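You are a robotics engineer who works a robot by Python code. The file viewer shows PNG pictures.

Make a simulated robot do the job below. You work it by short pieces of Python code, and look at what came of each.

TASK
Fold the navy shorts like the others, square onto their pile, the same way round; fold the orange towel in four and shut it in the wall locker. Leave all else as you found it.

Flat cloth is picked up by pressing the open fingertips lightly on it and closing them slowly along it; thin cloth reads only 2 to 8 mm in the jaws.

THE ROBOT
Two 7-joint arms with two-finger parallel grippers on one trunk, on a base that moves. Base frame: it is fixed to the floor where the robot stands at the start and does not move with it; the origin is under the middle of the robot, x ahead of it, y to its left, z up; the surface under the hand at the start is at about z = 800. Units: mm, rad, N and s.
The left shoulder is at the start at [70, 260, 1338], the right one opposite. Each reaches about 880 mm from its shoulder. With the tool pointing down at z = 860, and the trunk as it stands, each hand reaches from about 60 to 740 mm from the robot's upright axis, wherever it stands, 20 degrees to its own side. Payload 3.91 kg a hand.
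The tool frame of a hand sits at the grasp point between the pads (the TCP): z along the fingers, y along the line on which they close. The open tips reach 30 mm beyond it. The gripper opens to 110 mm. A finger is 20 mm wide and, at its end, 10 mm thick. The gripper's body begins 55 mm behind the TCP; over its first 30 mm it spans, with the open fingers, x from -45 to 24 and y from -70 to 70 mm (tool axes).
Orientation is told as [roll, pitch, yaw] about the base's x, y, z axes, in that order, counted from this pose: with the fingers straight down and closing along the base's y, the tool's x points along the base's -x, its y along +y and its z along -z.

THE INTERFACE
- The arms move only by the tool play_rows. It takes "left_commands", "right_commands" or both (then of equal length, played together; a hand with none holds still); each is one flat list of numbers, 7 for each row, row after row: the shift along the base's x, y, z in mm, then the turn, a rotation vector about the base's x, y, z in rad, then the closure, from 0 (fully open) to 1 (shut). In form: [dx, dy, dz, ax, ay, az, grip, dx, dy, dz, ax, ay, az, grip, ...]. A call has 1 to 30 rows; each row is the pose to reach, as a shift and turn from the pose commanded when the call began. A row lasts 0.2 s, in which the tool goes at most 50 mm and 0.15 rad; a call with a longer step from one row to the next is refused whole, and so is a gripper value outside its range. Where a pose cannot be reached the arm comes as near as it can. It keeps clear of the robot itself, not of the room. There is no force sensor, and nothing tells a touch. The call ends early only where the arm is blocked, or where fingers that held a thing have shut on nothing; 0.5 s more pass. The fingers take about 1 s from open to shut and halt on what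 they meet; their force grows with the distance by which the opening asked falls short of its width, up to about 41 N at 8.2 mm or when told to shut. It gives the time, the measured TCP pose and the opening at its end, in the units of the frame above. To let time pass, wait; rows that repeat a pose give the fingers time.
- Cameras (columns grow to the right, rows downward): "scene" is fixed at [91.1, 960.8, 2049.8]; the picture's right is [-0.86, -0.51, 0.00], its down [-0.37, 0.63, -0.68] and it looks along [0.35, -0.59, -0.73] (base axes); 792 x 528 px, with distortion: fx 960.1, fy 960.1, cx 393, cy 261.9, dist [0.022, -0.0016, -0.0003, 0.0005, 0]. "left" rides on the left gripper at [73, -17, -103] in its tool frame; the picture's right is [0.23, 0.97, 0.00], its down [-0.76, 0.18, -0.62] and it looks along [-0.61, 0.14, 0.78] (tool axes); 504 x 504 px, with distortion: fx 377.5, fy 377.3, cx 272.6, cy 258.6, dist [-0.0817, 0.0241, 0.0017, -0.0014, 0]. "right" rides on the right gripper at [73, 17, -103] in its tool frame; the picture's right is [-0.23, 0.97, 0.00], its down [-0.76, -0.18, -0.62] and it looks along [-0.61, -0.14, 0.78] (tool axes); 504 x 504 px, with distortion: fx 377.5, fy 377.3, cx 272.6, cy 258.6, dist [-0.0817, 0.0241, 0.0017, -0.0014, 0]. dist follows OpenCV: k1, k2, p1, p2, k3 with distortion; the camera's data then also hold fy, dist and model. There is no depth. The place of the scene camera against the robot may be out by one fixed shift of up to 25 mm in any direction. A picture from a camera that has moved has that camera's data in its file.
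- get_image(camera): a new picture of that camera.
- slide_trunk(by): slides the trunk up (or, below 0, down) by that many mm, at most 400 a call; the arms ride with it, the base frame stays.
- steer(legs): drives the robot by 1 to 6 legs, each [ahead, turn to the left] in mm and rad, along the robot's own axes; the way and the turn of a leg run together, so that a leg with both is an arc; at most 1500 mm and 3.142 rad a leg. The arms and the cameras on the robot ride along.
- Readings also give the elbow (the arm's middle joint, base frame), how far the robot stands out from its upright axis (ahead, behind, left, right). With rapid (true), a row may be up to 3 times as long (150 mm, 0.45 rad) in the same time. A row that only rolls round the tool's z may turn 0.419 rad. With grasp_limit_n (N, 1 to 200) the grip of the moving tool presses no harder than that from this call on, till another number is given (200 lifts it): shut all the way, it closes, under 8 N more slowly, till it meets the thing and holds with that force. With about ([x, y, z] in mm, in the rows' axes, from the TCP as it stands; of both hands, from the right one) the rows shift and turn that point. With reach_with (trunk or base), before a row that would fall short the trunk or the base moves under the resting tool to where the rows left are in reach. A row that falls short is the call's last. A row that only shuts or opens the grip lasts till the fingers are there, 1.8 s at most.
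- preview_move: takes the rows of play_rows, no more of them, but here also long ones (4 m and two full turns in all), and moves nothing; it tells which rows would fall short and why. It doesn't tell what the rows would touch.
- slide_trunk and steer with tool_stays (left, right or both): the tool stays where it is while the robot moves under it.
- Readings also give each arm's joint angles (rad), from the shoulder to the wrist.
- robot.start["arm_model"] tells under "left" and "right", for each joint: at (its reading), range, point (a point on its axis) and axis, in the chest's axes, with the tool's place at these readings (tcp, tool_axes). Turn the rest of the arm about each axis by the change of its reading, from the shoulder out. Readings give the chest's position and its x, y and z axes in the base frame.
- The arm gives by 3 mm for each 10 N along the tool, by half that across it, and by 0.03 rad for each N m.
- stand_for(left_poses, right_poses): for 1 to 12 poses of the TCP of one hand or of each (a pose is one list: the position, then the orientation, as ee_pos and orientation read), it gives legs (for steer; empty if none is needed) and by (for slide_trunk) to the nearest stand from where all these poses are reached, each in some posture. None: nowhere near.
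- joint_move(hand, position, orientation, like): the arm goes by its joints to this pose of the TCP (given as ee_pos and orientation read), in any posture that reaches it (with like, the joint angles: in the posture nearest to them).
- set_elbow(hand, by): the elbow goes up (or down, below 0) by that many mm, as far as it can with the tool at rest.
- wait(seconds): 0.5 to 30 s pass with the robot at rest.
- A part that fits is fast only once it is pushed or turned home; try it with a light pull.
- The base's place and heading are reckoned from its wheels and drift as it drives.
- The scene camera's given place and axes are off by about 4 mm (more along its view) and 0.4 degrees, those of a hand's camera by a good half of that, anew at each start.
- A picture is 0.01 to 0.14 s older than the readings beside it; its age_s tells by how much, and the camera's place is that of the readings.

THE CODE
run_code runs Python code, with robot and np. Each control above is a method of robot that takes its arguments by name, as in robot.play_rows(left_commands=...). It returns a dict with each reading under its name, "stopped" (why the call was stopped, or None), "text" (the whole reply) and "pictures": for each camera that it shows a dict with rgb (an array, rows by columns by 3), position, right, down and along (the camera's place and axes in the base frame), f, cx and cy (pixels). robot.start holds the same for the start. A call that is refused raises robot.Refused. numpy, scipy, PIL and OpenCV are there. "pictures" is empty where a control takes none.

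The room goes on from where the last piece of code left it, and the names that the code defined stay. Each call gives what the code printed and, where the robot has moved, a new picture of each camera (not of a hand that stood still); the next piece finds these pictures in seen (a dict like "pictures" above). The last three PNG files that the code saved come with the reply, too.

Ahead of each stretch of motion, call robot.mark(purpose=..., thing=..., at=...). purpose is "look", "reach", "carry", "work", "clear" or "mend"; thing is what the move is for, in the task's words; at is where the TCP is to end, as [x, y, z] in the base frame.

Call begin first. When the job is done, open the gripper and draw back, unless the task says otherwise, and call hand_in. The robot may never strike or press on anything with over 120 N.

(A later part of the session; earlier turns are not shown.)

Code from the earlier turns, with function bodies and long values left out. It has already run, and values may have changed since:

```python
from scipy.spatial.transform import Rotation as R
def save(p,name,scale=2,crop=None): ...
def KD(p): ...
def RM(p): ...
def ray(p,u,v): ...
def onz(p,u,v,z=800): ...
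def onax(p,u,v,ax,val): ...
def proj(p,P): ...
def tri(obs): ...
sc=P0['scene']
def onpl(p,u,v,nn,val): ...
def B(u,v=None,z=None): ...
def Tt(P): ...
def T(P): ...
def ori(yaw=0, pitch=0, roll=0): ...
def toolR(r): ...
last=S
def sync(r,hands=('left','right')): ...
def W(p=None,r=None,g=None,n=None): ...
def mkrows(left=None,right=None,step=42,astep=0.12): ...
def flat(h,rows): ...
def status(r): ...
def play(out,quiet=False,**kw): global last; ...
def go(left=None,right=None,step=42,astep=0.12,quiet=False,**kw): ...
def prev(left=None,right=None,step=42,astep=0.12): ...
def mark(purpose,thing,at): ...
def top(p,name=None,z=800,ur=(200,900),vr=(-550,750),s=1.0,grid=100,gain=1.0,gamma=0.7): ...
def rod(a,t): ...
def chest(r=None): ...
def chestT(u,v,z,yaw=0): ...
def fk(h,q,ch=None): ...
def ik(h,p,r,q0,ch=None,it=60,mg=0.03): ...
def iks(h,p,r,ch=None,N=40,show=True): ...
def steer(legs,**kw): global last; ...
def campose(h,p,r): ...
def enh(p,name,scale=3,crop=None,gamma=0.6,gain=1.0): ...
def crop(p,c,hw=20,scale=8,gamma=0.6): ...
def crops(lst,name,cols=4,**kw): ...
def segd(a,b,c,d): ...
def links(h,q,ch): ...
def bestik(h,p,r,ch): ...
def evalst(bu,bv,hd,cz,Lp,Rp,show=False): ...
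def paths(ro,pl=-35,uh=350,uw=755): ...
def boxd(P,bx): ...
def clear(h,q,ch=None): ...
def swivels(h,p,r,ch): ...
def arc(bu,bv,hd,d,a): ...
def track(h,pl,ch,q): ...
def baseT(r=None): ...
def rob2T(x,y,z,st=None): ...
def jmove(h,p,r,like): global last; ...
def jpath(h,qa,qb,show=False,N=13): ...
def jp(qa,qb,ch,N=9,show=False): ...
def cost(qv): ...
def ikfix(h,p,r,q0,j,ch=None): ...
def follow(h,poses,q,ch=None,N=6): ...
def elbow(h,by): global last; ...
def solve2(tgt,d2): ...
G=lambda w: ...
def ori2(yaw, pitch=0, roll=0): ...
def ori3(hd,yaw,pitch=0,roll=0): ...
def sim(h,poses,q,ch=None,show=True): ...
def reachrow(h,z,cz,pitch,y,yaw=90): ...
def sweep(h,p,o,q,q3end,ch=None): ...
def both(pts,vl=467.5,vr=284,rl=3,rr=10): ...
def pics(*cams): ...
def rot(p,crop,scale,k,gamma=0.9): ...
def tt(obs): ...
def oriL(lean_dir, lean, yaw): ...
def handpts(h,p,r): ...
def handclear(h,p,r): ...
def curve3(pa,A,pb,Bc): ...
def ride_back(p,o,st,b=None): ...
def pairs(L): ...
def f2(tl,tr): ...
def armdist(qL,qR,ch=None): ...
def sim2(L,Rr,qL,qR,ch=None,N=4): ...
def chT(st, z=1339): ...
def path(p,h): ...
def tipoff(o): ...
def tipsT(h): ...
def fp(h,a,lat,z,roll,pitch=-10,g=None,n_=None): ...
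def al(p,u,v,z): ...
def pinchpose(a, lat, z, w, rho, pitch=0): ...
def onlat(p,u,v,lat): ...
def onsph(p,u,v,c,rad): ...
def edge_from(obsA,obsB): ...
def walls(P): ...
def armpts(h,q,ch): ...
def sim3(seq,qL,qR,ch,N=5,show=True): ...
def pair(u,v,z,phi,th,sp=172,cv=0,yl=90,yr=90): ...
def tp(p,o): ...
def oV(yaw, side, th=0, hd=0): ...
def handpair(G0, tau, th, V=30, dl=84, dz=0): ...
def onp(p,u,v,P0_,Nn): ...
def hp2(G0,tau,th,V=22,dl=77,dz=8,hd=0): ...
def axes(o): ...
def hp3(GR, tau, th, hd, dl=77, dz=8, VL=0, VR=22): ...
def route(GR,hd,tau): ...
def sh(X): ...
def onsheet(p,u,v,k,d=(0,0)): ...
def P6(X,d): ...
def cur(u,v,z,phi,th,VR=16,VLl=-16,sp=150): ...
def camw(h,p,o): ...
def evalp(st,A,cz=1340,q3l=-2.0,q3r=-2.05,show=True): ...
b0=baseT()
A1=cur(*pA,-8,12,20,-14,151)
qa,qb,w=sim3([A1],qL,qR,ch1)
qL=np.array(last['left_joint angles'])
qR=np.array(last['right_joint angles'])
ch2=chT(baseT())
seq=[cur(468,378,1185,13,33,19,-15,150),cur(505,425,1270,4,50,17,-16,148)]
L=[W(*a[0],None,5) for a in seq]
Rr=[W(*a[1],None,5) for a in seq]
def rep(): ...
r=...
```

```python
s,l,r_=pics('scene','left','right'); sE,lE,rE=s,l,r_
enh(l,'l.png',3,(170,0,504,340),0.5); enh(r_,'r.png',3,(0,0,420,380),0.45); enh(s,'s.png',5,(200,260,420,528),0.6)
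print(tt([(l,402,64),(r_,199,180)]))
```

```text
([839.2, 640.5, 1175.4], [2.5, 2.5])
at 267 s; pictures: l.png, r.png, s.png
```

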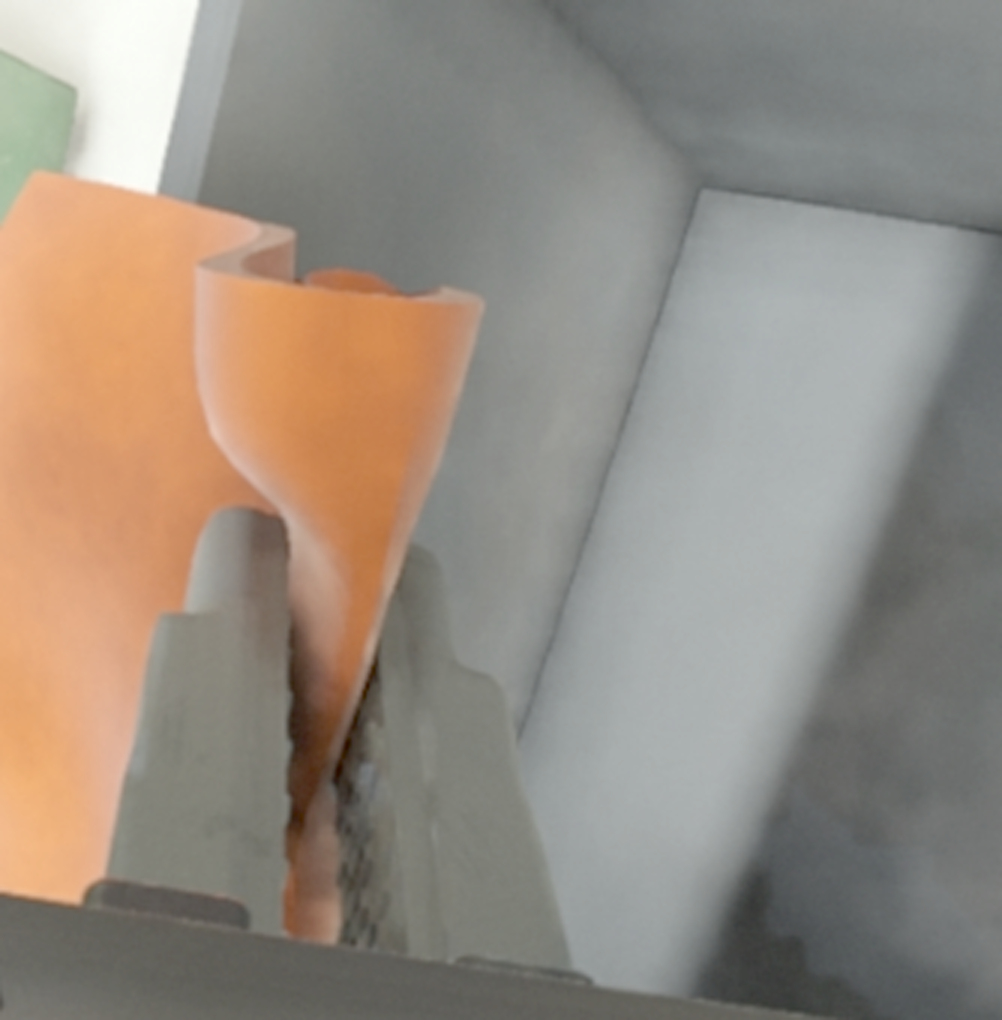

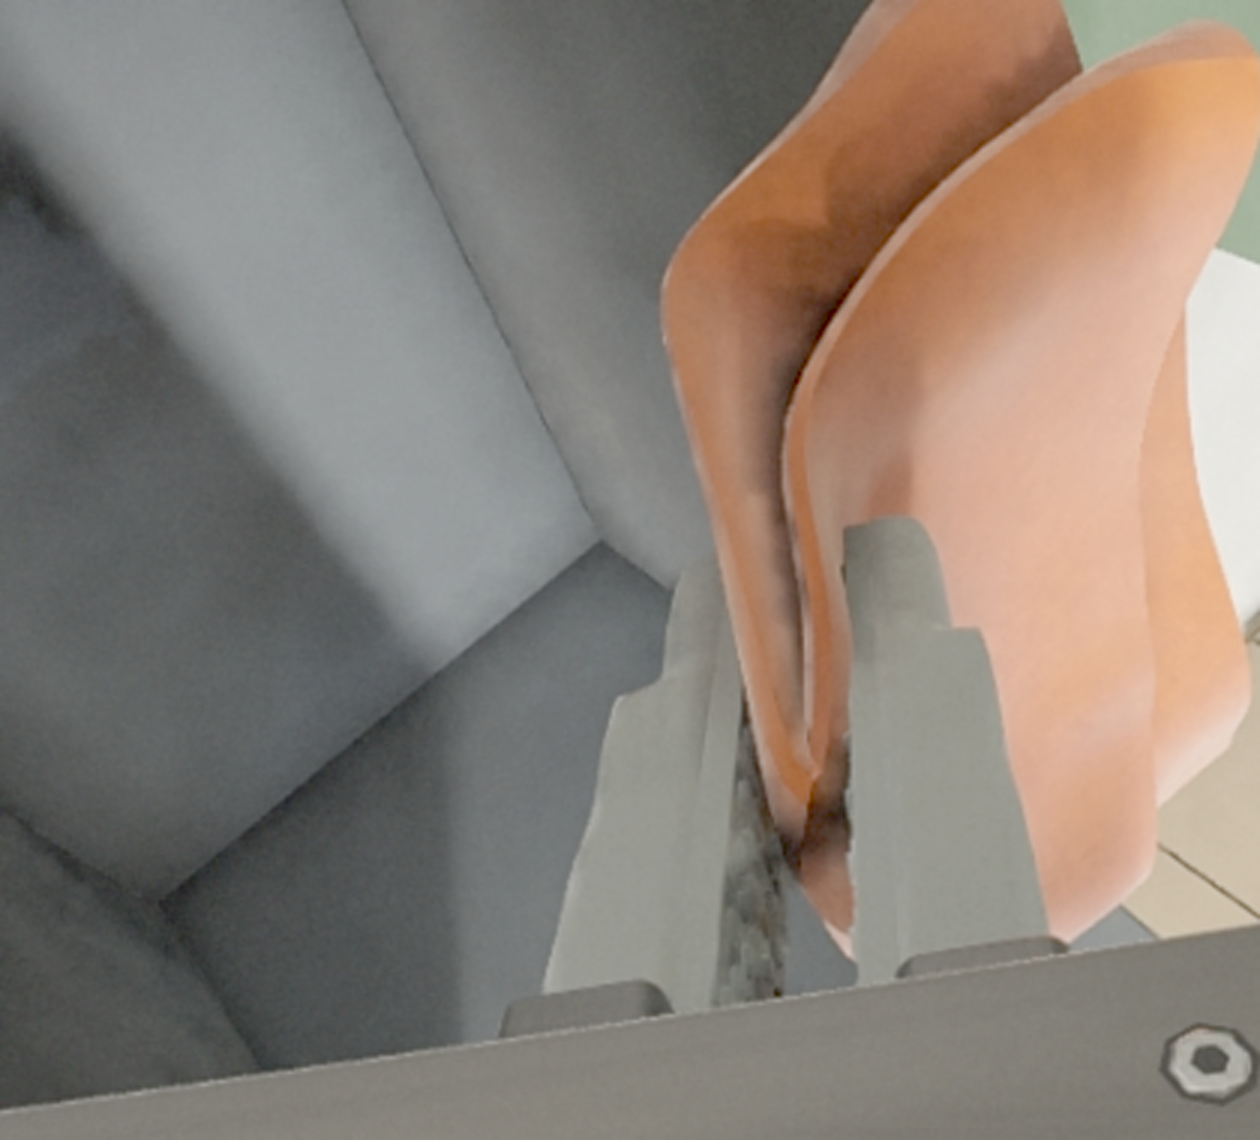

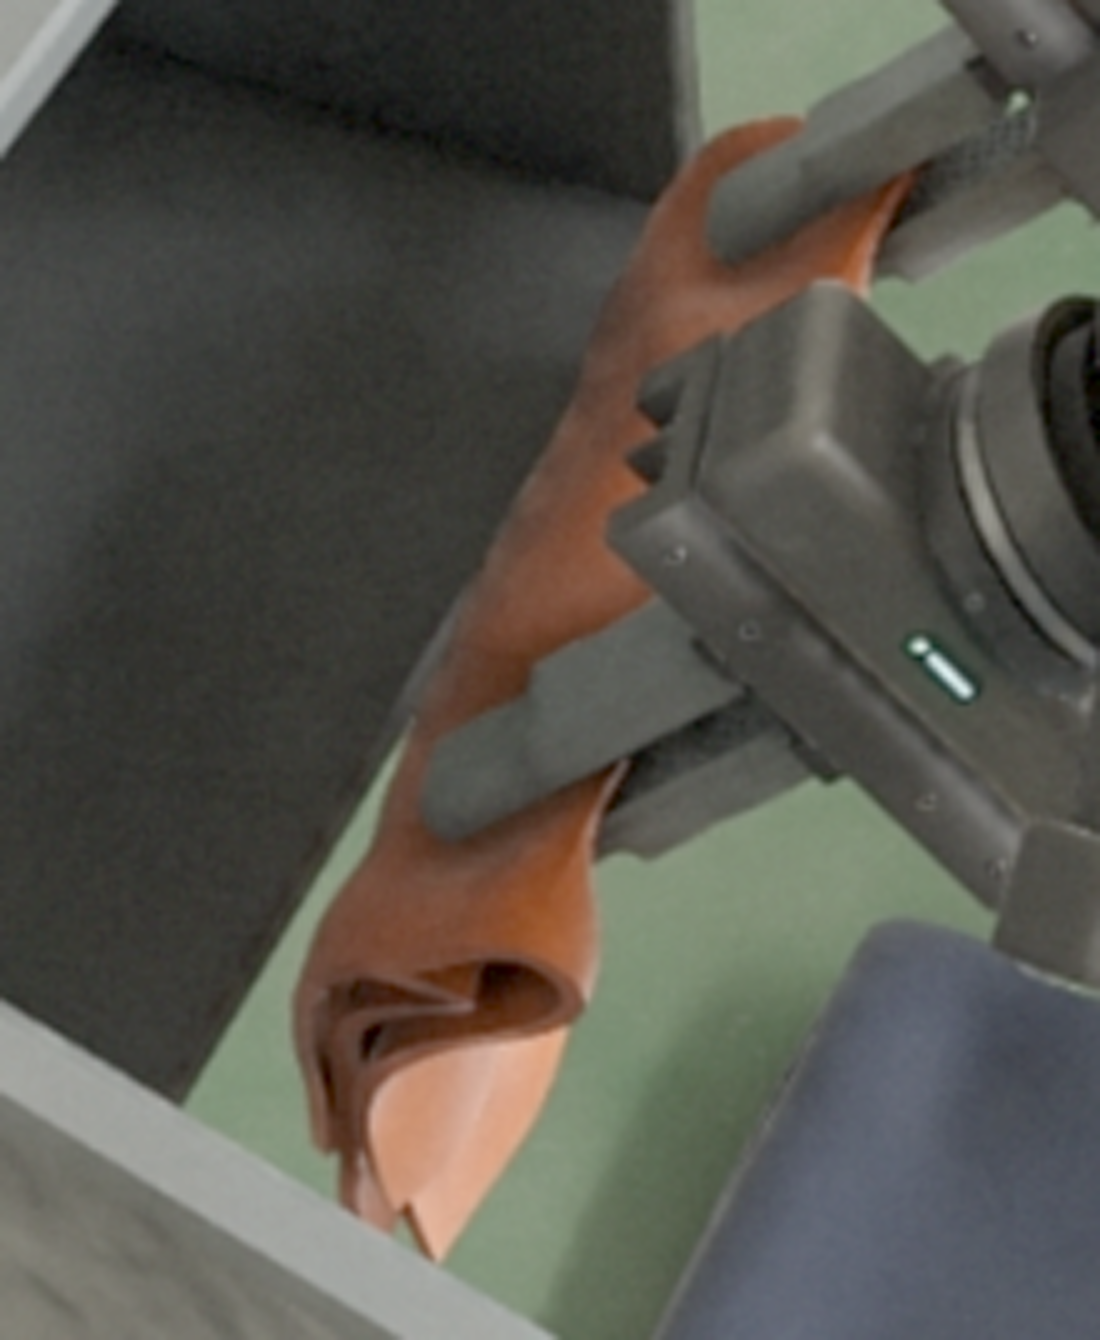

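```python
U=np.array([1.,0,0]); V_=np.array([0,1.,0])
print('corner',tt([(l,170+703/3-.5,189/3-.5),(r_,603/3-.5,541/3-.5)]))
for zf in (1168,1172,1176):
    print(zf,'L corner',np.round(Tt(onz(l,403.8,62.5,zf)),1),'R corner',np.round(Tt(onz(r_,200.5,179.8,zf)),1),'front edge',[np.round(Tt(onz(l,170+a/3-.5,b/3-.5,zf))[:2],1).tolist() for a,b in ((240,2),(197,200))],'lower',[np.round(Tt(onz(l,170+a/3-.5,b/3-.5,zf-15))[:2],1).tolist() for a,b in ((199,2),(158,192))],'back edge',[np.round(Tt(onz(r_,a/3-.5,b/3-.5,zf))[:2],1).tolist() for a,b in ((343,2),)],np.round(Tt(onz(l,170+520/3-.5,738/3-.5,zf))[:2],1))
print('top corner',np.round(onp(r_,161/3-.5,903/3-.5,np.array([0,640.,0]),V_)),'left wall/floor line',np.round(Tt(onz(r_,672/3-.5,592/3-.5,1172))),np.round(Tt(onz(l,170+545/3,2/3,1172))))
print('wall front edge',[np.round(onp(r_,a/3-.5,b/3-.5,np.array([566.,0,0]),U)).tolist() for a,b in ((1122,908),(1157,940))])
tL=tipsT('left'); tR=tipsT('right')
print('L4 corner',np.round(onp(l,181,59,tL+[0,36,0],V_)-tL),'L3 corner',np.round(onp(l,126,81,tL+[0,45,0],V_)-tL),'L2',np.round(onp(l,149,73,tL+[0,45,0],V_)-tL))
print('right I corner',np.round(onp(r_,415,18,tR+[0,-30,0],V_)-tR))
print('tri L4',np.round(Tt(tri([(l,181,59),(r_,385,290)])[0])-tL),'L3',np.round(Tt(tri([(l,126,81),(r_,412,240)])[0])-tL))
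```

```text
corner ([840.9, 643.1, 1174.4], [0.6, 0.6])
1168 L corner [ 855.6  647.  1168. ] R corner [ 860.4  661.9 1168. ] front edge [[570.3, 597.0], [571.0, 557.0]] lower [[573.7, 598.0], [574.0, 558.0]] back edge [[859.0, 384.6]] [854.1 405.5]
1172 L corner [ 845.2  644.3 1172. ] R corner [ 849.3  651.  1172. ] front edge [[566.0, 595.4], [566.7, 556.3]] lower [[569.7, 596.5], [570.0, 557.2]] back edge [[848.0, 380.8]] [843.7 408.1]
1176 L corner [ 834.8  641.6 1176. ] R corner [ 838.2  640.1 1176. ] front edge [[561.8, 593.8], [562.5, 555.5]] lower [[565.7, 595.0], [566.0, 556.5]] back edge [[836.9, 377.0]] [833.3 410.6]
top corner [ 840.  640. 1446.] left wall/floor line [ 791.  650. 1172.] [ 686.  645. 1172.]
wall front edge [[566.0, 841.0, 1091.0], [566.0, 981.0, 1040.0]]
L4 corner [-56.  36.  -2.] L3 corner [ 252.   45. -497.] L2 [  76.   45. -198.]
right I corner [ -0. -30. -90.]
tri L4 [ -1.  46. -76.] L3 [   6.   31. -126.]
at 267 s; pictures: none, as the robot has not moved
```

```python
for h,uv in (('left',(200+440/5-.5,260+800/5-.5)),('right',(200+718/5-.5,260+225/5-.5))):
    o_=R.from_euler('xyz',last[h+'_orientation']); a_=axes(o_); sg=1 if a_[1][2]>0 else -1
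    Pp=tipsT(h)+sg*11*a_[1]-3*a_[2]; print(h,np.round(Pp),'scene says',np.round(Tt(onz(s,*uv,Pp[2]))))
print('right inner corner by scene',np.round(Tt(onz(sc,215+852/7-.5,290+92/7-.5,1174)),1))
def walls(P):
    bx=[((565,256,1159),(855,271,1460)),((565,643,1159),(855,657,1460)),((565,256,1446),(855,657,1460)),((565,256,1159),(855,657,1174)),((841,256,1159),(855,657,1460))]
    return [round(boxd(P,(np.array(a,float),np.array(b,float))).min()) for a,b in bx]
qL=np.array(last['left_joint angles']); qR=np.array(last['right_joint angles']); ch2=chT(baseT())
for phi,V,vc in ((-8,16,474),(-5,16,481)):
    P=[(560,462,1305,-3,62),(640,vc,1310,phi,70),(738,vc,1306,phi,73),(705,vc,1262,phi,68),(665,vc-5,1218,phi,60),(632,vc-10,1190,phi,52)]
    seq=[cur(*p,V,-V,144) for p in P]
    _=sim3(seq,qL,qR,ch2,N=3)
    A=seq[2]; cl,cr=camw('left',*A[0]),camw('right',*A[1]); print('cams',np.round(cl[cl[:,1].argmax()]),np.round(cr[cr[:,1].argmin()]))
    r=prev([W(*a[0]) for a in seq],[W(*a[1]) for a in seq])
```

```text
left [ 506.  497. 1280.] scene says [ 515.  500. 1280.]
right [ 513.  349. 1281.] scene says [ 525.  350. 1281.]
right inner corner by scene [ 574.9  269.1 1174. ]
 L [ 539.  527. 1318.] [ 2.1   0.31 -2.09  1.58 -0.57 -0.4   0.78] e 0 [ 105.  563. 1512.] wall 157 door 125
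 R [ 529.  383. 1319.] [ 2.29 -0.24 -2.19  1.55 -1.33 -0.26  2.2 ] e 0 [ 346.  129. 1563.] wall 166 arms 138
 L [ 623.  541. 1319.] [ 1.95  0.21 -2.1   1.22 -0.28 -0.28  0.58] e 0 [ 150.  549. 1463.] wall 106 door 118
 R [ 601.  398. 1320.] [ 2.18 -0.31 -2.36  1.26 -1.29 -0.31  2.06] e 0 [ 352.  156. 1523.] wall 122 arms 138
 L [ 721.  541. 1314.] [ 1.71 -0.18 -2.13  0.31 -0.21  0.14  0.5 ] e 0 [ 241.  433. 1374.] wall 82 door 123
 R [ 698.  399. 1315.] [ 2.05 -0.25 -2.5   1.   -1.08 -0.34  1.82] e 0 [ 389.  153. 1484.] wall 88 arms 124
 L [ 689.  541. 1272.] [ 1.77 -0.   -2.1   0.75 -0.26 -0.08  0.49] e 0 [ 211.  492. 1400.] wall 94 door 129
 R [ 666.  398. 1273.] [ 2.04 -0.25 -2.45  1.1  -1.13 -0.34  1.93] e 0 [ 389.  154. 1480.] wall 100 arms 133
 L [ 650.  535. 1232.] [ 1.81  0.07 -2.12  0.98 -0.37 -0.15  0.52] e 0 [ 193.  515. 1415.] wall 125 door 129
 R [ 628.  393. 1233.] [ 2.03 -0.23 -2.37  1.23 -1.17 -0.31  2.04] e 0 [ 394.  150. 1481.] wall 111 arms 138
 L [ 620.  530. 1207.] [ 1.85  0.09 -2.14  1.09 -0.49 -0.13  0.55] e 0 [ 186.  520. 1428.] wall 124 door 129
 R [ 597.  388. 1209.] [ 2.03 -0.19 -2.29  1.32 -1.18 -0.26  2.1 ] e 0 [ 402.  142. 1484.] wall 116 arms 138
cams [ 595.  624. 1344.] [ 598.  282. 1329.]
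15 rows; every row is in reach
 L [ 539.  527. 1318.] [ 2.1   0.31 -2.09  1.58 -0.57 -0.4   0.78] e 0 [ 105.  563. 1512.] wall 157 door 125
 R [ 529.  383. 1319.] [ 2.29 -0.24 -2.19  1.55 -1.33 -0.26  2.2 ] e 0 [ 346.  129. 1563.] wall 166 arms 138
 L [ 620.  547. 1319.] [ 1.96  0.21 -2.1   1.23 -0.32 -0.32  0.62] e 0 [ 150.  547. 1466.] wall 108 door 114
 R [ 605.  404. 1320.] [ 2.18 -0.28 -2.35  1.29 -1.24 -0.35  2.02] e 0 [ 359.  149. 1526.] wall 118 arms 138
 L [ 718.  547. 1314.] [ 1.73 -0.16 -2.13  0.39 -0.24  0.05  0.53] e 0 [ 238.  440. 1382.] wall 83 door 120
 R [ 702.  404. 1315.] [ 2.06 -0.22 -2.5   1.02 -1.02 -0.36  1.78] e 0 [ 396.  145. 1488.] wall 86 arms 132
 L [ 685.  547. 1272.] [ 1.79 -0.   -2.12  0.77 -0.29 -0.13  0.54] e 0 [ 210.  491. 1404.] wall 94 door 128
 R [ 670.  403. 1273.] [ 2.04 -0.22 -2.44  1.12 -1.08 -0.37  1.88] e 0 [ 396.  148. 1483.] wall 98 arms 137
 L [ 647.  542. 1232.] [ 1.82  0.07 -2.13  0.99 -0.4  -0.19  0.57] e 0 [ 194.  513. 1418.] wall 126 door 126
 R [ 632.  398. 1233.] [ 2.03 -0.2  -2.36  1.24 -1.12 -0.34  1.99] e 0 [ 400.  144. 1483.] wall 108 arms 138
 L [ 616.  536. 1207.] [ 1.86  0.09 -2.15  1.09 -0.52 -0.17  0.6 ] e 0 [ 186.  519. 1430.] wall 125 door 124
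 R [ 601.  393. 1209.] [ 2.03 -0.17 -2.29  1.33 -1.13 -0.28  2.05] e 0 [ 407.  136. 1485.] wall 113 arms 138
cams [ 588.  624. 1344.] [ 608.  282. 1329.]
14 rows; every row is in reach
at 267 s; pictures: scene
```

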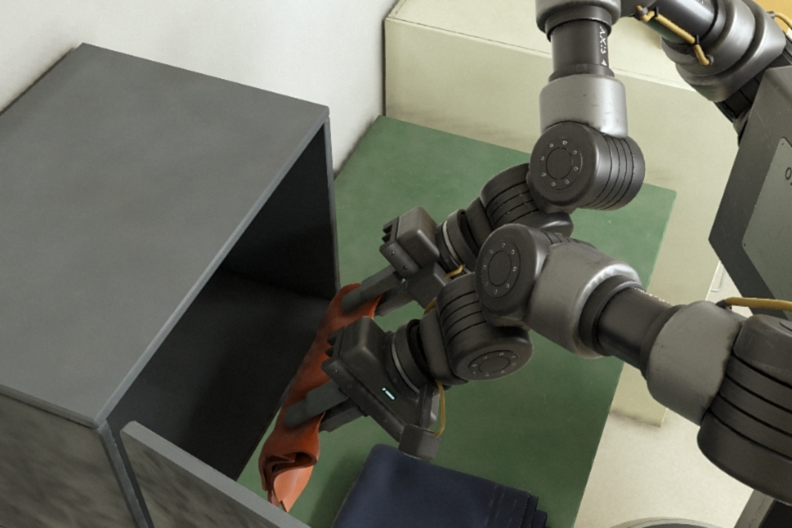

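```python
PHI,VC=-5,483
P=[(555,462,1312,-2,62,4),(640,VC,1316,PHI,71,4),(732,VC,1310,PHI,74,6)]
seq=[cur(*p[:5],16,-16,145) for p in P]
L=[W(*a[0],None,p[5]) for a,p in zip(seq,P)]; Rr=[W(*a[1],None,p[5]) for a,p in zip(seq,P)]
rows=mkrows(L,Rr)
for a,b in zip(rows['left'],rows['right']):
    cl,cr=camw('left',Tt(a[0]),a[1]),camw('right',Tt(b[0]),b[1]); print(min(walls(cl)),min(walls(cr)),round(cl[:,1].max()),end=' | ')
r=prev(L,Rr)
if 'every row' in r['text']:
    mark('carry','orange towel',seq[-1][0][0])
    r=go(L,Rr); rep()
```

```text
191 124 560 | 178 120 574 | 163 114 586 | 146 106 597 | 125 93 606 | 101 77 615 | 77 61 622 | 58 48 626 | 44 38 626 | 33 24 626 | 29 14 626 | 19 13 626 | 17 13 626 | 17 13 626 | 14 rows; every row is in reach
left tcp [ 710.7  548.3 1317.7] ypr [-79.6   4.4  74.3] w 8.4 elbow [ 228.1  454.8 1392. ] q [1.754, -0.119, -2.108, 0.478, -0.234, -0.003, 0.525]
right tcp [ 695.3  404.2 1318.7] ypr [100.3  -4.3 -74.7] w 9.2 elbow [ 423.   128.2 1469. ] q [1.972, -0.117, -2.175, 0.993, -1.143, -0.618, 1.576]
t 270.8 base [-38.9, 44.3, 0.735] chest z 1339.7 stopped None
walls L [242, 122, 83, 181, 258] R [105, 265, 87, 181, 273] door 131 tips [ 739.  554. 1310.] [ 724.  410. 1311.]
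at 271 s; pictures: scene, right, left
```

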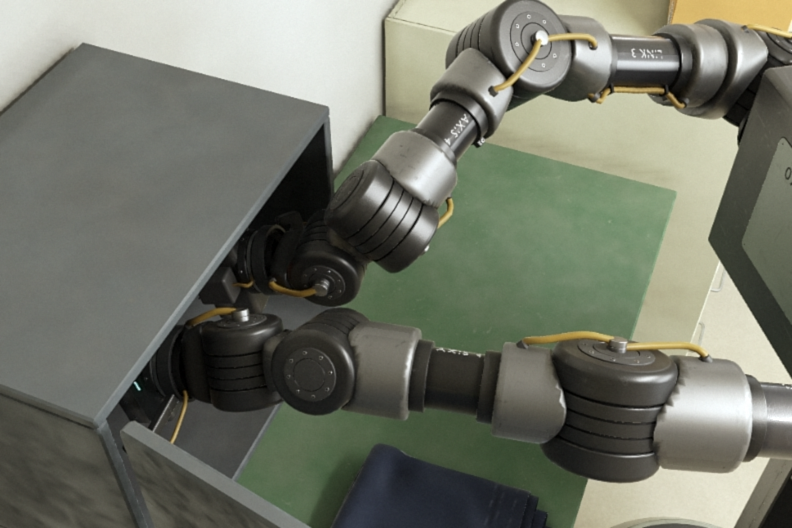

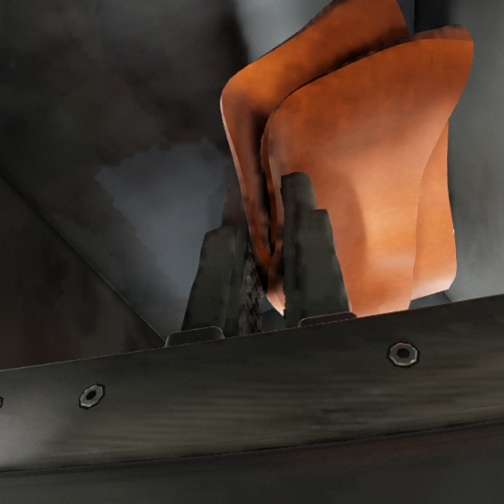

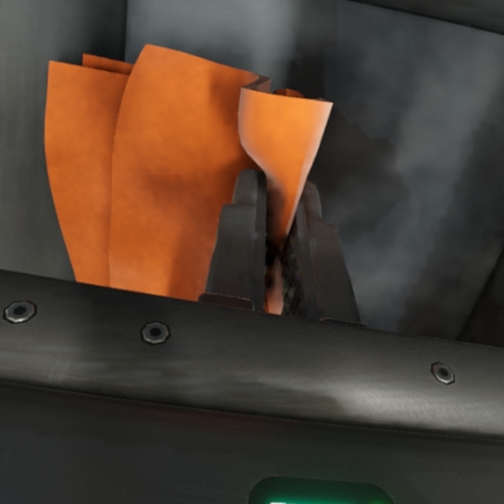

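```python
s,l,r_=pics('scene','left','right')
tL=tipsT('left'); tR=tipsT('right'); print(tL,tR)
enh(l,'l.png',3,(20,20,360,330),0.6); enh(r_,'r.png',3,(180,0,504,330),0.6)
for nm,a,b in (('L4',(146,44),(409,312)),('L3',(49,61),(456,286))):
    X,e=tri([(l,*a),(r_,*b)]); print(nm,np.round(Tt(X)-tL),np.round(e,1))
for uv in ((146,44),(49,61),(83,54)): print(uv,[np.round(onp(l,*uv,tL+[0,k,0],V_)-tL).tolist() for k in (35,45,55)])
for uv in ((473,38),(400,2)): print(uv,[np.round(onp(r_,*uv,tR+[0,k,0],V_)-tR).tolist() for k in (-20,-30,-40)])
```

```text
[ 738.97195855  554.10149621 1309.61238625] [ 723.66648408  409.91766439 1310.81296042]
L4 [ 15.  45. -76.] [6.4 6.4]
L3 [  11.   31. -119.] [4. 4.]
(146, 44) [[5146.0, 35.0, -3104.0], [337.0, 45.0, -259.0], [-4472.0, 55.0, 2586.0]]
(49, 61) [[-27.0, 35.0, -79.0], [-133.0, 45.0, 16.0], [-238.0, 55.0, 111.0]]
(83, 54) [[47.0, 35.0, -123.0], [-126.0, 45.0, 12.0], [-298.0, 55.0, 147.0]]
(473, 38) [[26.0, -20.0, -109.0], [7.0, -30.0, -93.0], [-11.0, -40.0, -77.0]]
(400, 2) [[93.0, -20.0, -114.0], [66.0, -30.0, -98.0], [38.0, -40.0, -81.0]]
at 272 s; pictures: l.png, r.png
```

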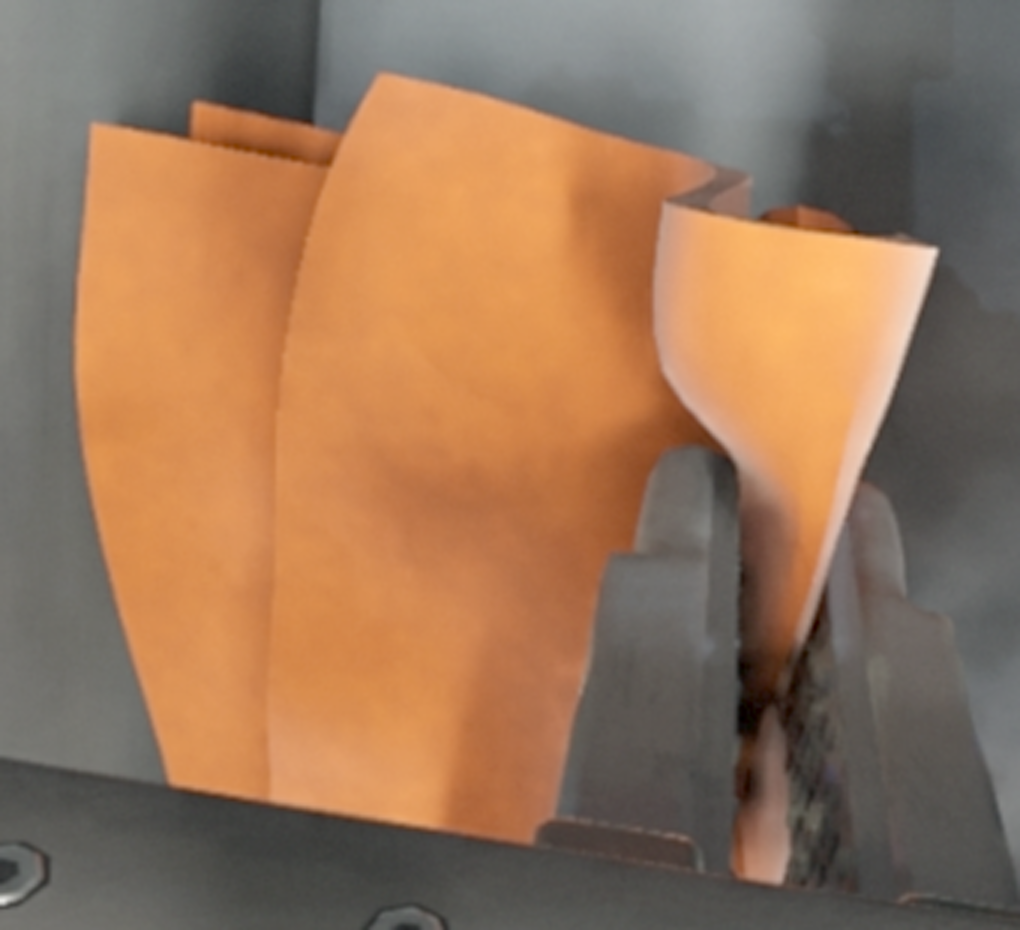

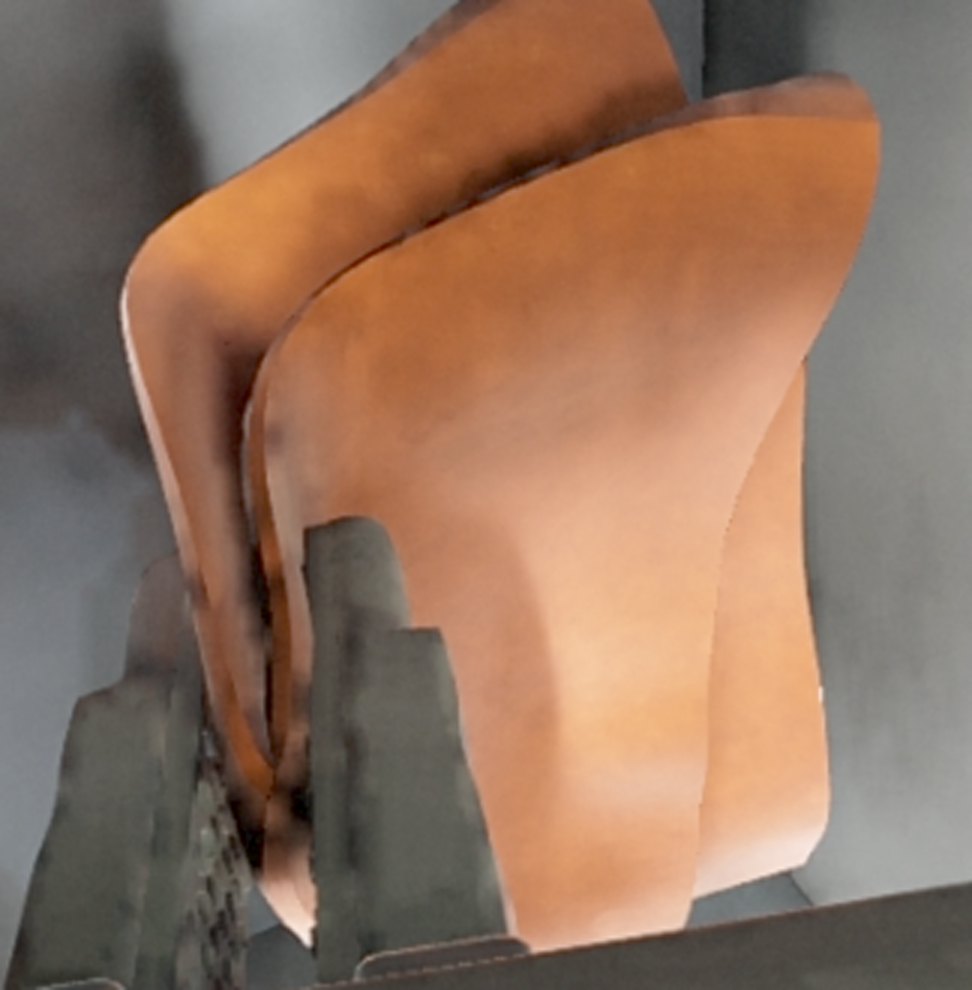

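```python
def edgepts(p,pts,du):
    return [np.round(onp(p,*uv,tL+[du,0,0],U)-tL).tolist() for uv in pts]
L4l=[(146,44),(124,90),(113,150),(110,220),(110,282)]; L3l=[(50,61),(45,130),(55,210),(77,281)]
L4r=[(473,42),(462,90),(440,140),(420,200),(414,260),(410,308)]; L3r=[(448,122),(448,170),(454,230),(456,280)]
for du in (0,10,20):
    print(du,'L4 left',edgepts(l,L4l,du)); print('   L4 right',edgepts(r_,L4r,du)); print('   L3 left',edgepts(l,L3l,du),edgepts(l,[(84,54)],du+6)); print('   L3 right',edgepts(r_,L3r,du))
```

```text
0 L4 left [[0.0, 46.0, -59.0], [0.0, 27.0, -68.0], [0.0, 2.0, -72.0], [0.0, -31.0, -73.0], [0.0, -65.0, -73.0]]
   L4 right [[0.0, -168.0, -99.0], [0.0, -148.0, -96.0], [0.0, -126.0, -87.0], [0.0, -92.0, -77.0], [0.0, -41.0, -75.0], [0.0, 17.0, -74.0]]
   L3 left [[0.0, 33.0, -103.0], [0.0, 3.0, -107.0], [0.0, -34.0, -103.0], [0.0, -71.0, -92.0]] [[6.0, 37.0, -91.0]]
   L3 right [[0.0, -135.0, -90.0], [0.0, -105.0, -93.0], [0.0, -54.0, -103.0], [0.0, 6.0, -112.0]]
10 L4 left [[10.0, 46.0, -65.0], [10.0, 26.0, -74.0], [10.0, -1.0, -79.0], [10.0, -36.0, -80.0], [10.0, -73.0, -80.0]]
   L4 right [[10.0, -163.0, -108.0], [10.0, -141.0, -105.0], [10.0, -118.0, -94.0], [10.0, -81.0, -84.0], [10.0, -26.0, -82.0], [10.0, 36.0, -81.0]]
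   L3 left [[10.0, 32.0, -112.0], [10.0, 1.0, -116.0], [10.0, -40.0, -112.0], [10.0, -79.0, -101.0]] [[16.0, 37.0, -99.0]]
   L3 right [[10.0, -127.0, -98.0], [10.0, -95.0, -101.0], [10.0, -39.0, -112.0], [10.0, 25.0, -122.0]]
20 L4 left [[20.0, 46.0, -71.0], [20.0, 25.0, -81.0], [20.0, -4.0, -86.0], [20.0, -41.0, -87.0], [20.0, -80.0, -86.0]]
   L4 right [[20.0, -157.0, -116.0], [20.0, -134.0, -113.0], [20.0, -109.0, -102.0], [20.0, -69.0, -91.0], [20.0, -11.0, -89.0], [20.0, 56.0, -88.0]]
   L3 left [[20.0, 31.0, -121.0], [20.0, -2.0, -125.0], [20.0, -45.0, -121.0], [20.0, -87.0, -109.0]] [[26.0, 36.0, -107.0]]
   L3 right [[20.0, -118.0, -106.0], [20.0, -84.0, -110.0], [20.0, -25.0, -121.0], [20.0, 44.0, -132.0]]
at 272 s; pictures: none, as the robot has not moved
```

```python
qL=np.array(last['left_joint angles']); qR=np.array(last['right_joint angles']); ch2=chT(baseT())
P=[(630,482,1308,-5,70,145,3),(540,458,1298,-1,59,147,3),(505,440,1258,2,53,150,3),(522,450,1224,1,52,150,3),(575,470,1220,-3,53,148,3),(640,481,1214,-5,54,146,4),(698,483,1208,-5,55,146,4)]
seq=[cur(*p[:5],16,-16,p[5]) for p in P]
_=sim3(seq,qL,qR,ch2,N=3)
L=[W(*a[0],None,p[6]) for a,p in zip(seq,P)]; Rr=[W(*a[1],None,p[6]) for a,p in zip(seq,P)]
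def handw(h,p,o):
    Rm=toolR(o); pts=[(x,y,z) for x in (-45,24) for y in (-55,55) for z in (-55,-90)]
    return np.array([Tt(B(p)+Rm@np.array(q,float)) for q in pts])
rows=mkrows(L,Rr)
for a,b in zip(rows['left'],rows['right']):
    cl,cr=camw('left',Tt(a[0]),a[1]),camw('right',Tt(b[0]),b[1]); print(min(walls(cl)),min(walls(cr)),min(walls(handw('left',Tt(a[0]),a[1]))),min(walls(handw('right',Tt(b[0]),b[1]))),round(cl[:,1].max()),end=' | ')
r=prev(L,Rr)
```

```text
L [ 610.  548. 1317.] [ 1.95  0.24 -2.08  1.28 -0.33 -0.35  0.6 ] e 0 [ 142.  556. 1465.] wall 89 door 110
 R [ 595.  404. 1318.] [ 2.07 -0.2  -2.09  1.25 -1.43 -0.55  1.93] e 0 [ 391.  142. 1500.] wall 93 arms 138
 L [ 518.  524. 1312.] [ 2.11  0.33 -2.05  1.64 -0.69 -0.42  0.84] e 0 [  99.  566. 1515.] wall 132 door 112
 R [ 513.  377. 1314.] [ 2.23 -0.17 -2.04  1.61 -1.44 -0.32  2.18] e 0 [ 372.  117. 1554.] wall 142 arms 140
 L [ 481.  506. 1274.] [ 2.12  0.3  -2.06  1.77 -0.85 -0.45  1.02] e 0 [ 104.  559. 1520.] wall 185 door 139
 R [ 484.  356. 1276.] [ 2.2  -0.12 -1.99  1.78 -1.43 -0.32  2.29] e 0 [ 389.  106. 1549.] wall 182 arms 142
 L [ 499.  516. 1241.] [ 2.04  0.29 -2.09  1.69 -0.77 -0.46  0.92] e 0 [ 118.  563. 1494.] wall 208 door 141
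 R [ 500.  366. 1243.] [ 2.13 -0.13 -2.04  1.71 -1.39 -0.36  2.27] e 0 [ 399.  118. 1523.] wall 176 arms 144
 L [ 557.  537. 1236.] [ 1.97  0.24 -2.1   1.42 -0.61 -0.32  0.7 ] e 0 [ 141.  556. 1468.] wall 174 door 113
 R [ 546.  389. 1238.] [ 2.07 -0.16 -2.1   1.47 -1.33 -0.35  2.12] e 0 [ 403.  130. 1502.] wall 151 arms 142
 L [ 624.  547. 1230.] [ 1.87  0.1  -2.12  1.05 -0.51 -0.14  0.57] e 0 [ 184.  520. 1434.] wall 133 door 111
 R [ 608.  402. 1232.] [ 2.   -0.15 -2.18  1.24 -1.21 -0.34  1.93] e 0 [ 414.  134. 1478.] wall 122 arms 140
 L [ 681.  549. 1224.] [ 1.73 -0.13 -2.17  0.51 -0.47  0.11  0.48] e 0 [ 233.  452. 1382.] wall 120 door 119
 R [ 666.  404. 1225.] [ 1.94 -0.13 -2.25  1.06 -1.08 -0.32  1.76] e 0 [ 427.  132. 1457.] wall 104 arms 131
25 13 48 46 626 | 40 34 47 46 626 | 67 55 51 55 625 | 100 77 59 64 617 | 135 100 73 77 604 | 160 116 86 89 591 | 179 127 101 95 581 | 194 134 119 97 572 | 200 136 131 96 567 | 196 134 141 95 570 | 188 128 147 92 574 | 177 121 139 88 580 | 159 111 125 85 589 | 134 97 106 83 600 | 111 83 88 84 608 | 93 70 72 85 613 | 75 58 58 74 617 | 59 47 46 61 620 | 46 38 37 50 623 | 36 28 33 41 624 | 31 16 32 37 624 | 21 11 30 35 625 | 18 11 28 33 625 | 23 rows; every row is in reach
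at 272 s; pictures: scene
```

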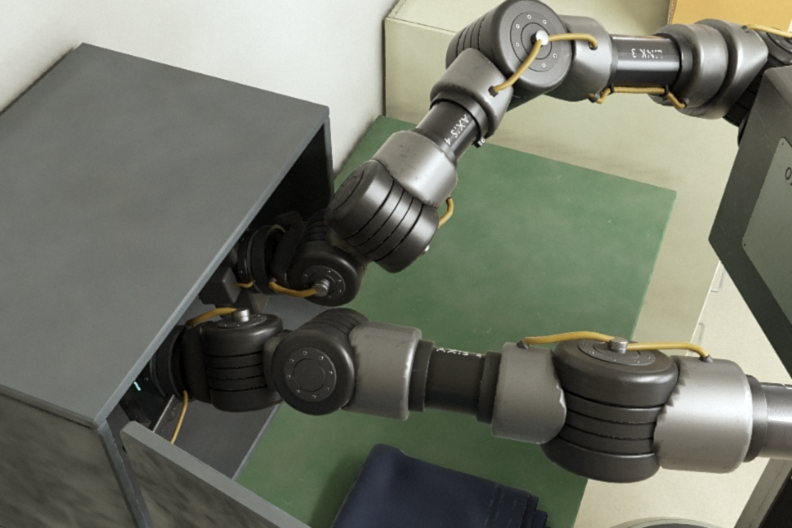

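```python
P=[(630,483,1308,-5,70,145,3),(540,458,1298,-1,59,147,3),(508,442,1258,2,53,150,3),(524,451,1224,1,52,150,3),(575,470,1220,-3,53,148,3),(635,483,1215,-5,54,147,4)]
seq=[cur(*p[:5],16,-16,p[5]) for p in P]
L=[W(*a[0],None,p[6]) for a,p in zip(seq,P)]; Rr=[W(*a[1],None,p[6]) for a,p in zip(seq,P)]
r=prev(L,Rr)
if 'every row' in r['text']:
    mark('carry','orange towel',seq[-1][0][0])
    r=go(L,Rr); rep()
```

```text
19 rows; every row is in reach
left tcp [ 618.9  548.8 1231.9] ypr [-81.6   9.1  55.4] w 8.4 elbow [ 178.8  525.7 1432. ] q [1.854, 0.113, -2.079, 1.058, -0.529, -0.162, 0.543]
right tcp [ 603.3  402.5 1232.9] ypr [ 98.   -9.3 -55.2] w 9.2 elbow [ 408.   136.5 1482. ] q [2.012, -0.159, -2.199, 1.253, -1.208, -0.332, 1.953]
t 277.2 base [-38.8, 44.3, 0.735] chest z 1340.3 stopped None
walls L [255, 134, 145, 145, 331] R [126, 277, 153, 152, 347] door 113 tips [ 643.  555. 1215.] [ 627.  409. 1216.]
at 278 s; pictures: scene, right, left
```

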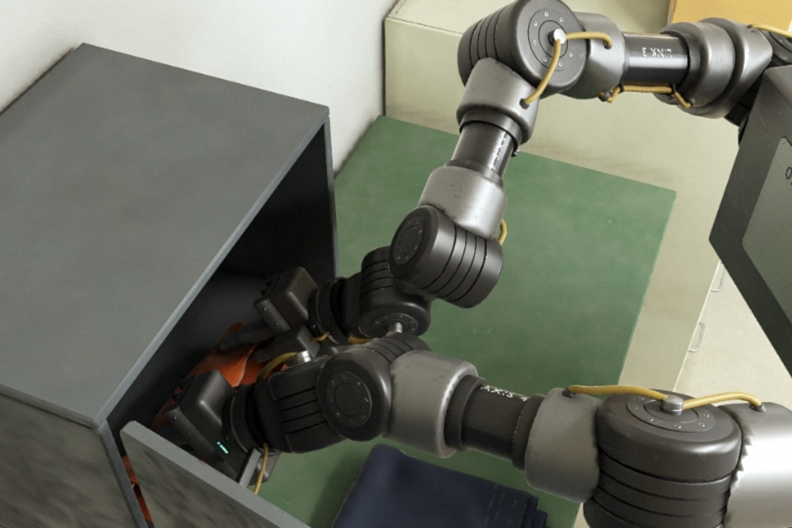

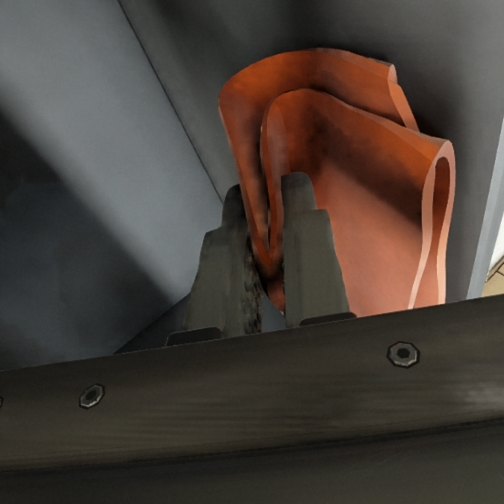

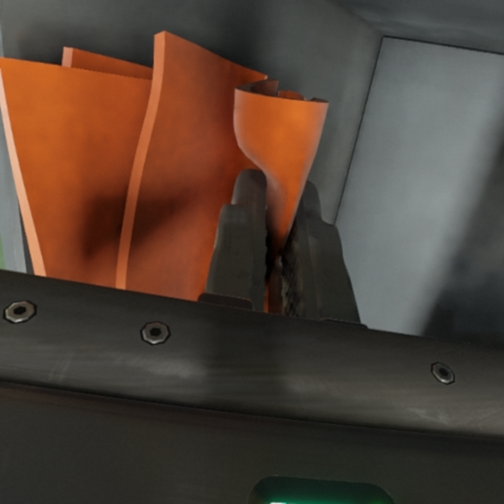

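```python
s,l,r_=pics('scene','left','right')
tL=tipsT('left'); tR=tipsT('right'); print(tL,tR)
def onzT(p,pts,z): return [np.round(Tt(onz(p,*uv,z))[:2]).tolist() for uv in pts]
print('L4',onzT(l,[(155,35),(150,100),(128,190),(116,285)],1193)); print('L3',onzT(l,[(0,60),(14,160),(34,272)],1187)); print('L2',onzT(l,[(64,48)],1183))
print('right I',onzT(r_,[(452,150),(447,250),(445,300)],1195),'top',onzT(r_,[(436,175),(425,260)],1205),'O',onzT(r_,[(394,67),(418,127)],1185))
print('front edge',onzT(l,[(0,180),(24,268)],1174),onzT(r_,[(470,298),(503,130)],1174))
enh(s,'s.png',5,(100,290,330,528),0.6)
```

```text
[ 642.93256545  555.11365433 1215.08170508] [ 627.28802608  408.60728673 1215.99251717]
L4 [[599.0, 605.0], [598.0, 587.0], [591.0, 560.0], [586.0, 527.0]]
L3 [[560.0, 593.0], [561.0, 571.0], [563.0, 538.0]]
L2 [[578.0, 597.0]]
right I [[564.0, 373.0], [563.0, 411.0], [561.0, 439.0]] top [[562.0, 372.0], [564.0, 406.0]] O [[589.0, 362.0], [582.0, 378.0]]
front edge [[563.0, 562.0], [566.0, 532.0]] [[562.0, 464.0], [563.0, 379.0]]
at 283 s; pictures: s.png
```

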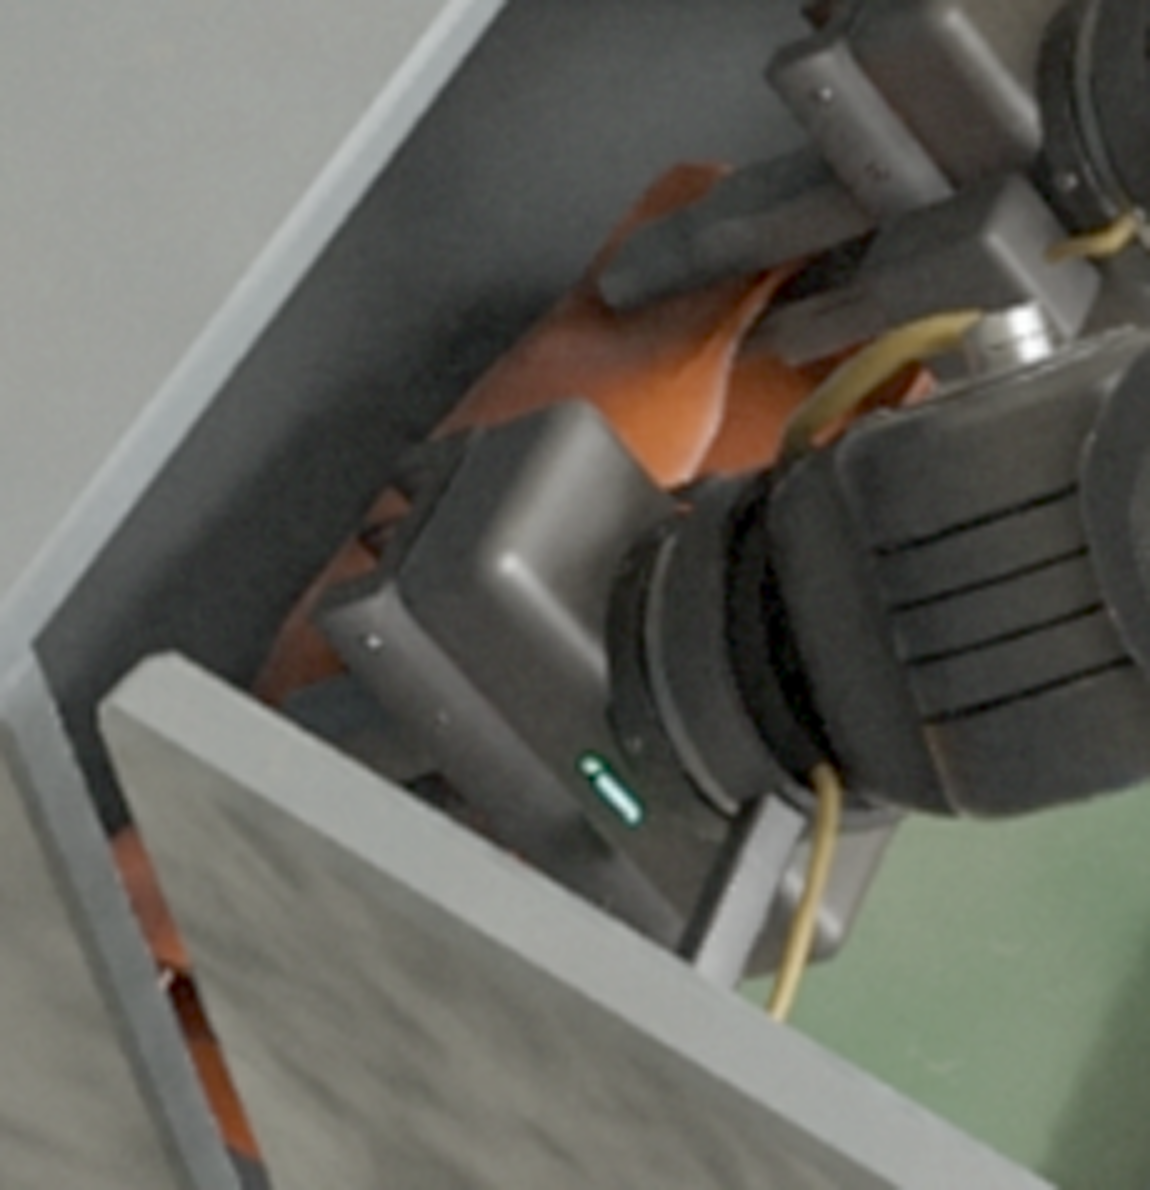

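```python
def opened(A,w0,w1,th_new,u,v,z,phi,sp):
    # same lower fingertip, wider jaws, new pitch
    Bn=cur(u,v,z,phi,th_new,16,-16,sp); out=[]
    for (p,o),(p2,o2) in zip(A,Bn):
        a=axes(o); up=a[1]*np.sign(a[1][2]); low=p+tipoff(o)-up*(w0/2+5)
        a2=axes(o2); up2=a2[1]*np.sign(a2[1][2]); out.append((tp(low+up2*(w1/2+5),o2),o2))
    return out
A=cur(677,485,1207,-4,52,16,-16,149); Bo=opened(A,9,84,61,677,485,1207,-4,149)
qL=np.array(last['left_joint angles']); qR=np.array(last['right_joint angles'])
_=sim3([A,Bo],qL,qR,ch2,N=3)
for X in (A,Bo):
    cl,cr=camw('left',*X[0]),camw('right',*X[1]); print(min(walls(cl)),min(walls(cr)),min(walls(handw('left',*X[0]))),min(walls(handw('right',*X[1]))))
L=[W(*A[0],None,4),W(*Bo[0],G(84),6),W(n=2)]; Rr=[W(*A[1],None,4),W(*Bo[1],G(84),6),W(n=2)]
r=prev(L,Rr)
if 'every row' in r['text']:
    mark('carry','orange towel',A[0][0])
    r=go(L,Rr); rep()
```

```text
L [ 660.  553. 1224.] [ 1.78 -0.06 -2.12  0.68 -0.55  0.03  0.48] e 0 [ 220.  474. 1402.] wall 119 door 117
 R [ 647.  404. 1226.] [ 1.97 -0.12 -2.23  1.13 -1.09 -0.28  1.8 ] e 0 [ 427.  127. 1468.] wall 105 arms 138
 L [ 675.  552. 1254.] [ 1.78 -0.02 -2.08  0.74 -0.43 -0.07  0.49] e 0 [ 213.  486. 1404.] wall 117 door 122
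 R [ 662.  403. 1256.] [ 2.   -0.15 -2.28  1.13 -1.1  -0.38  1.8 ] e 0 [ 418.  132. 1476.] wall 105 arms 140
24 9 31 37
21 9 51 56
12 rows; every row is in reach
left tcp [ 675.4  550.7 1254.2] ypr [-79.9   7.7  61.9] w 83.6 elbow [ 212.9  482.3 1401. ] q [1.773, -0.033, -2.065, 0.7, -0.435, -0.063, 0.475]
right tcp [ 662.1  401.2 1255.3] ypr [100.2  -7.6 -62.1] w 84.4 elbow [ 425.5  125.8 1470. ] q [1.976, -0.11, -2.211, 1.126, -1.133, -0.438, 1.747]
t 289.9 base [-38.9, 44.3, 0.735] chest z 1339.5 stopped None
walls L [245, 121, 116, 143, 282] R [103, 272, 115, 145, 295] door 124 tips [ 701.  557. 1240.] [ 688.  408. 1241.]
at 290 s; pictures: scene, right, left
```

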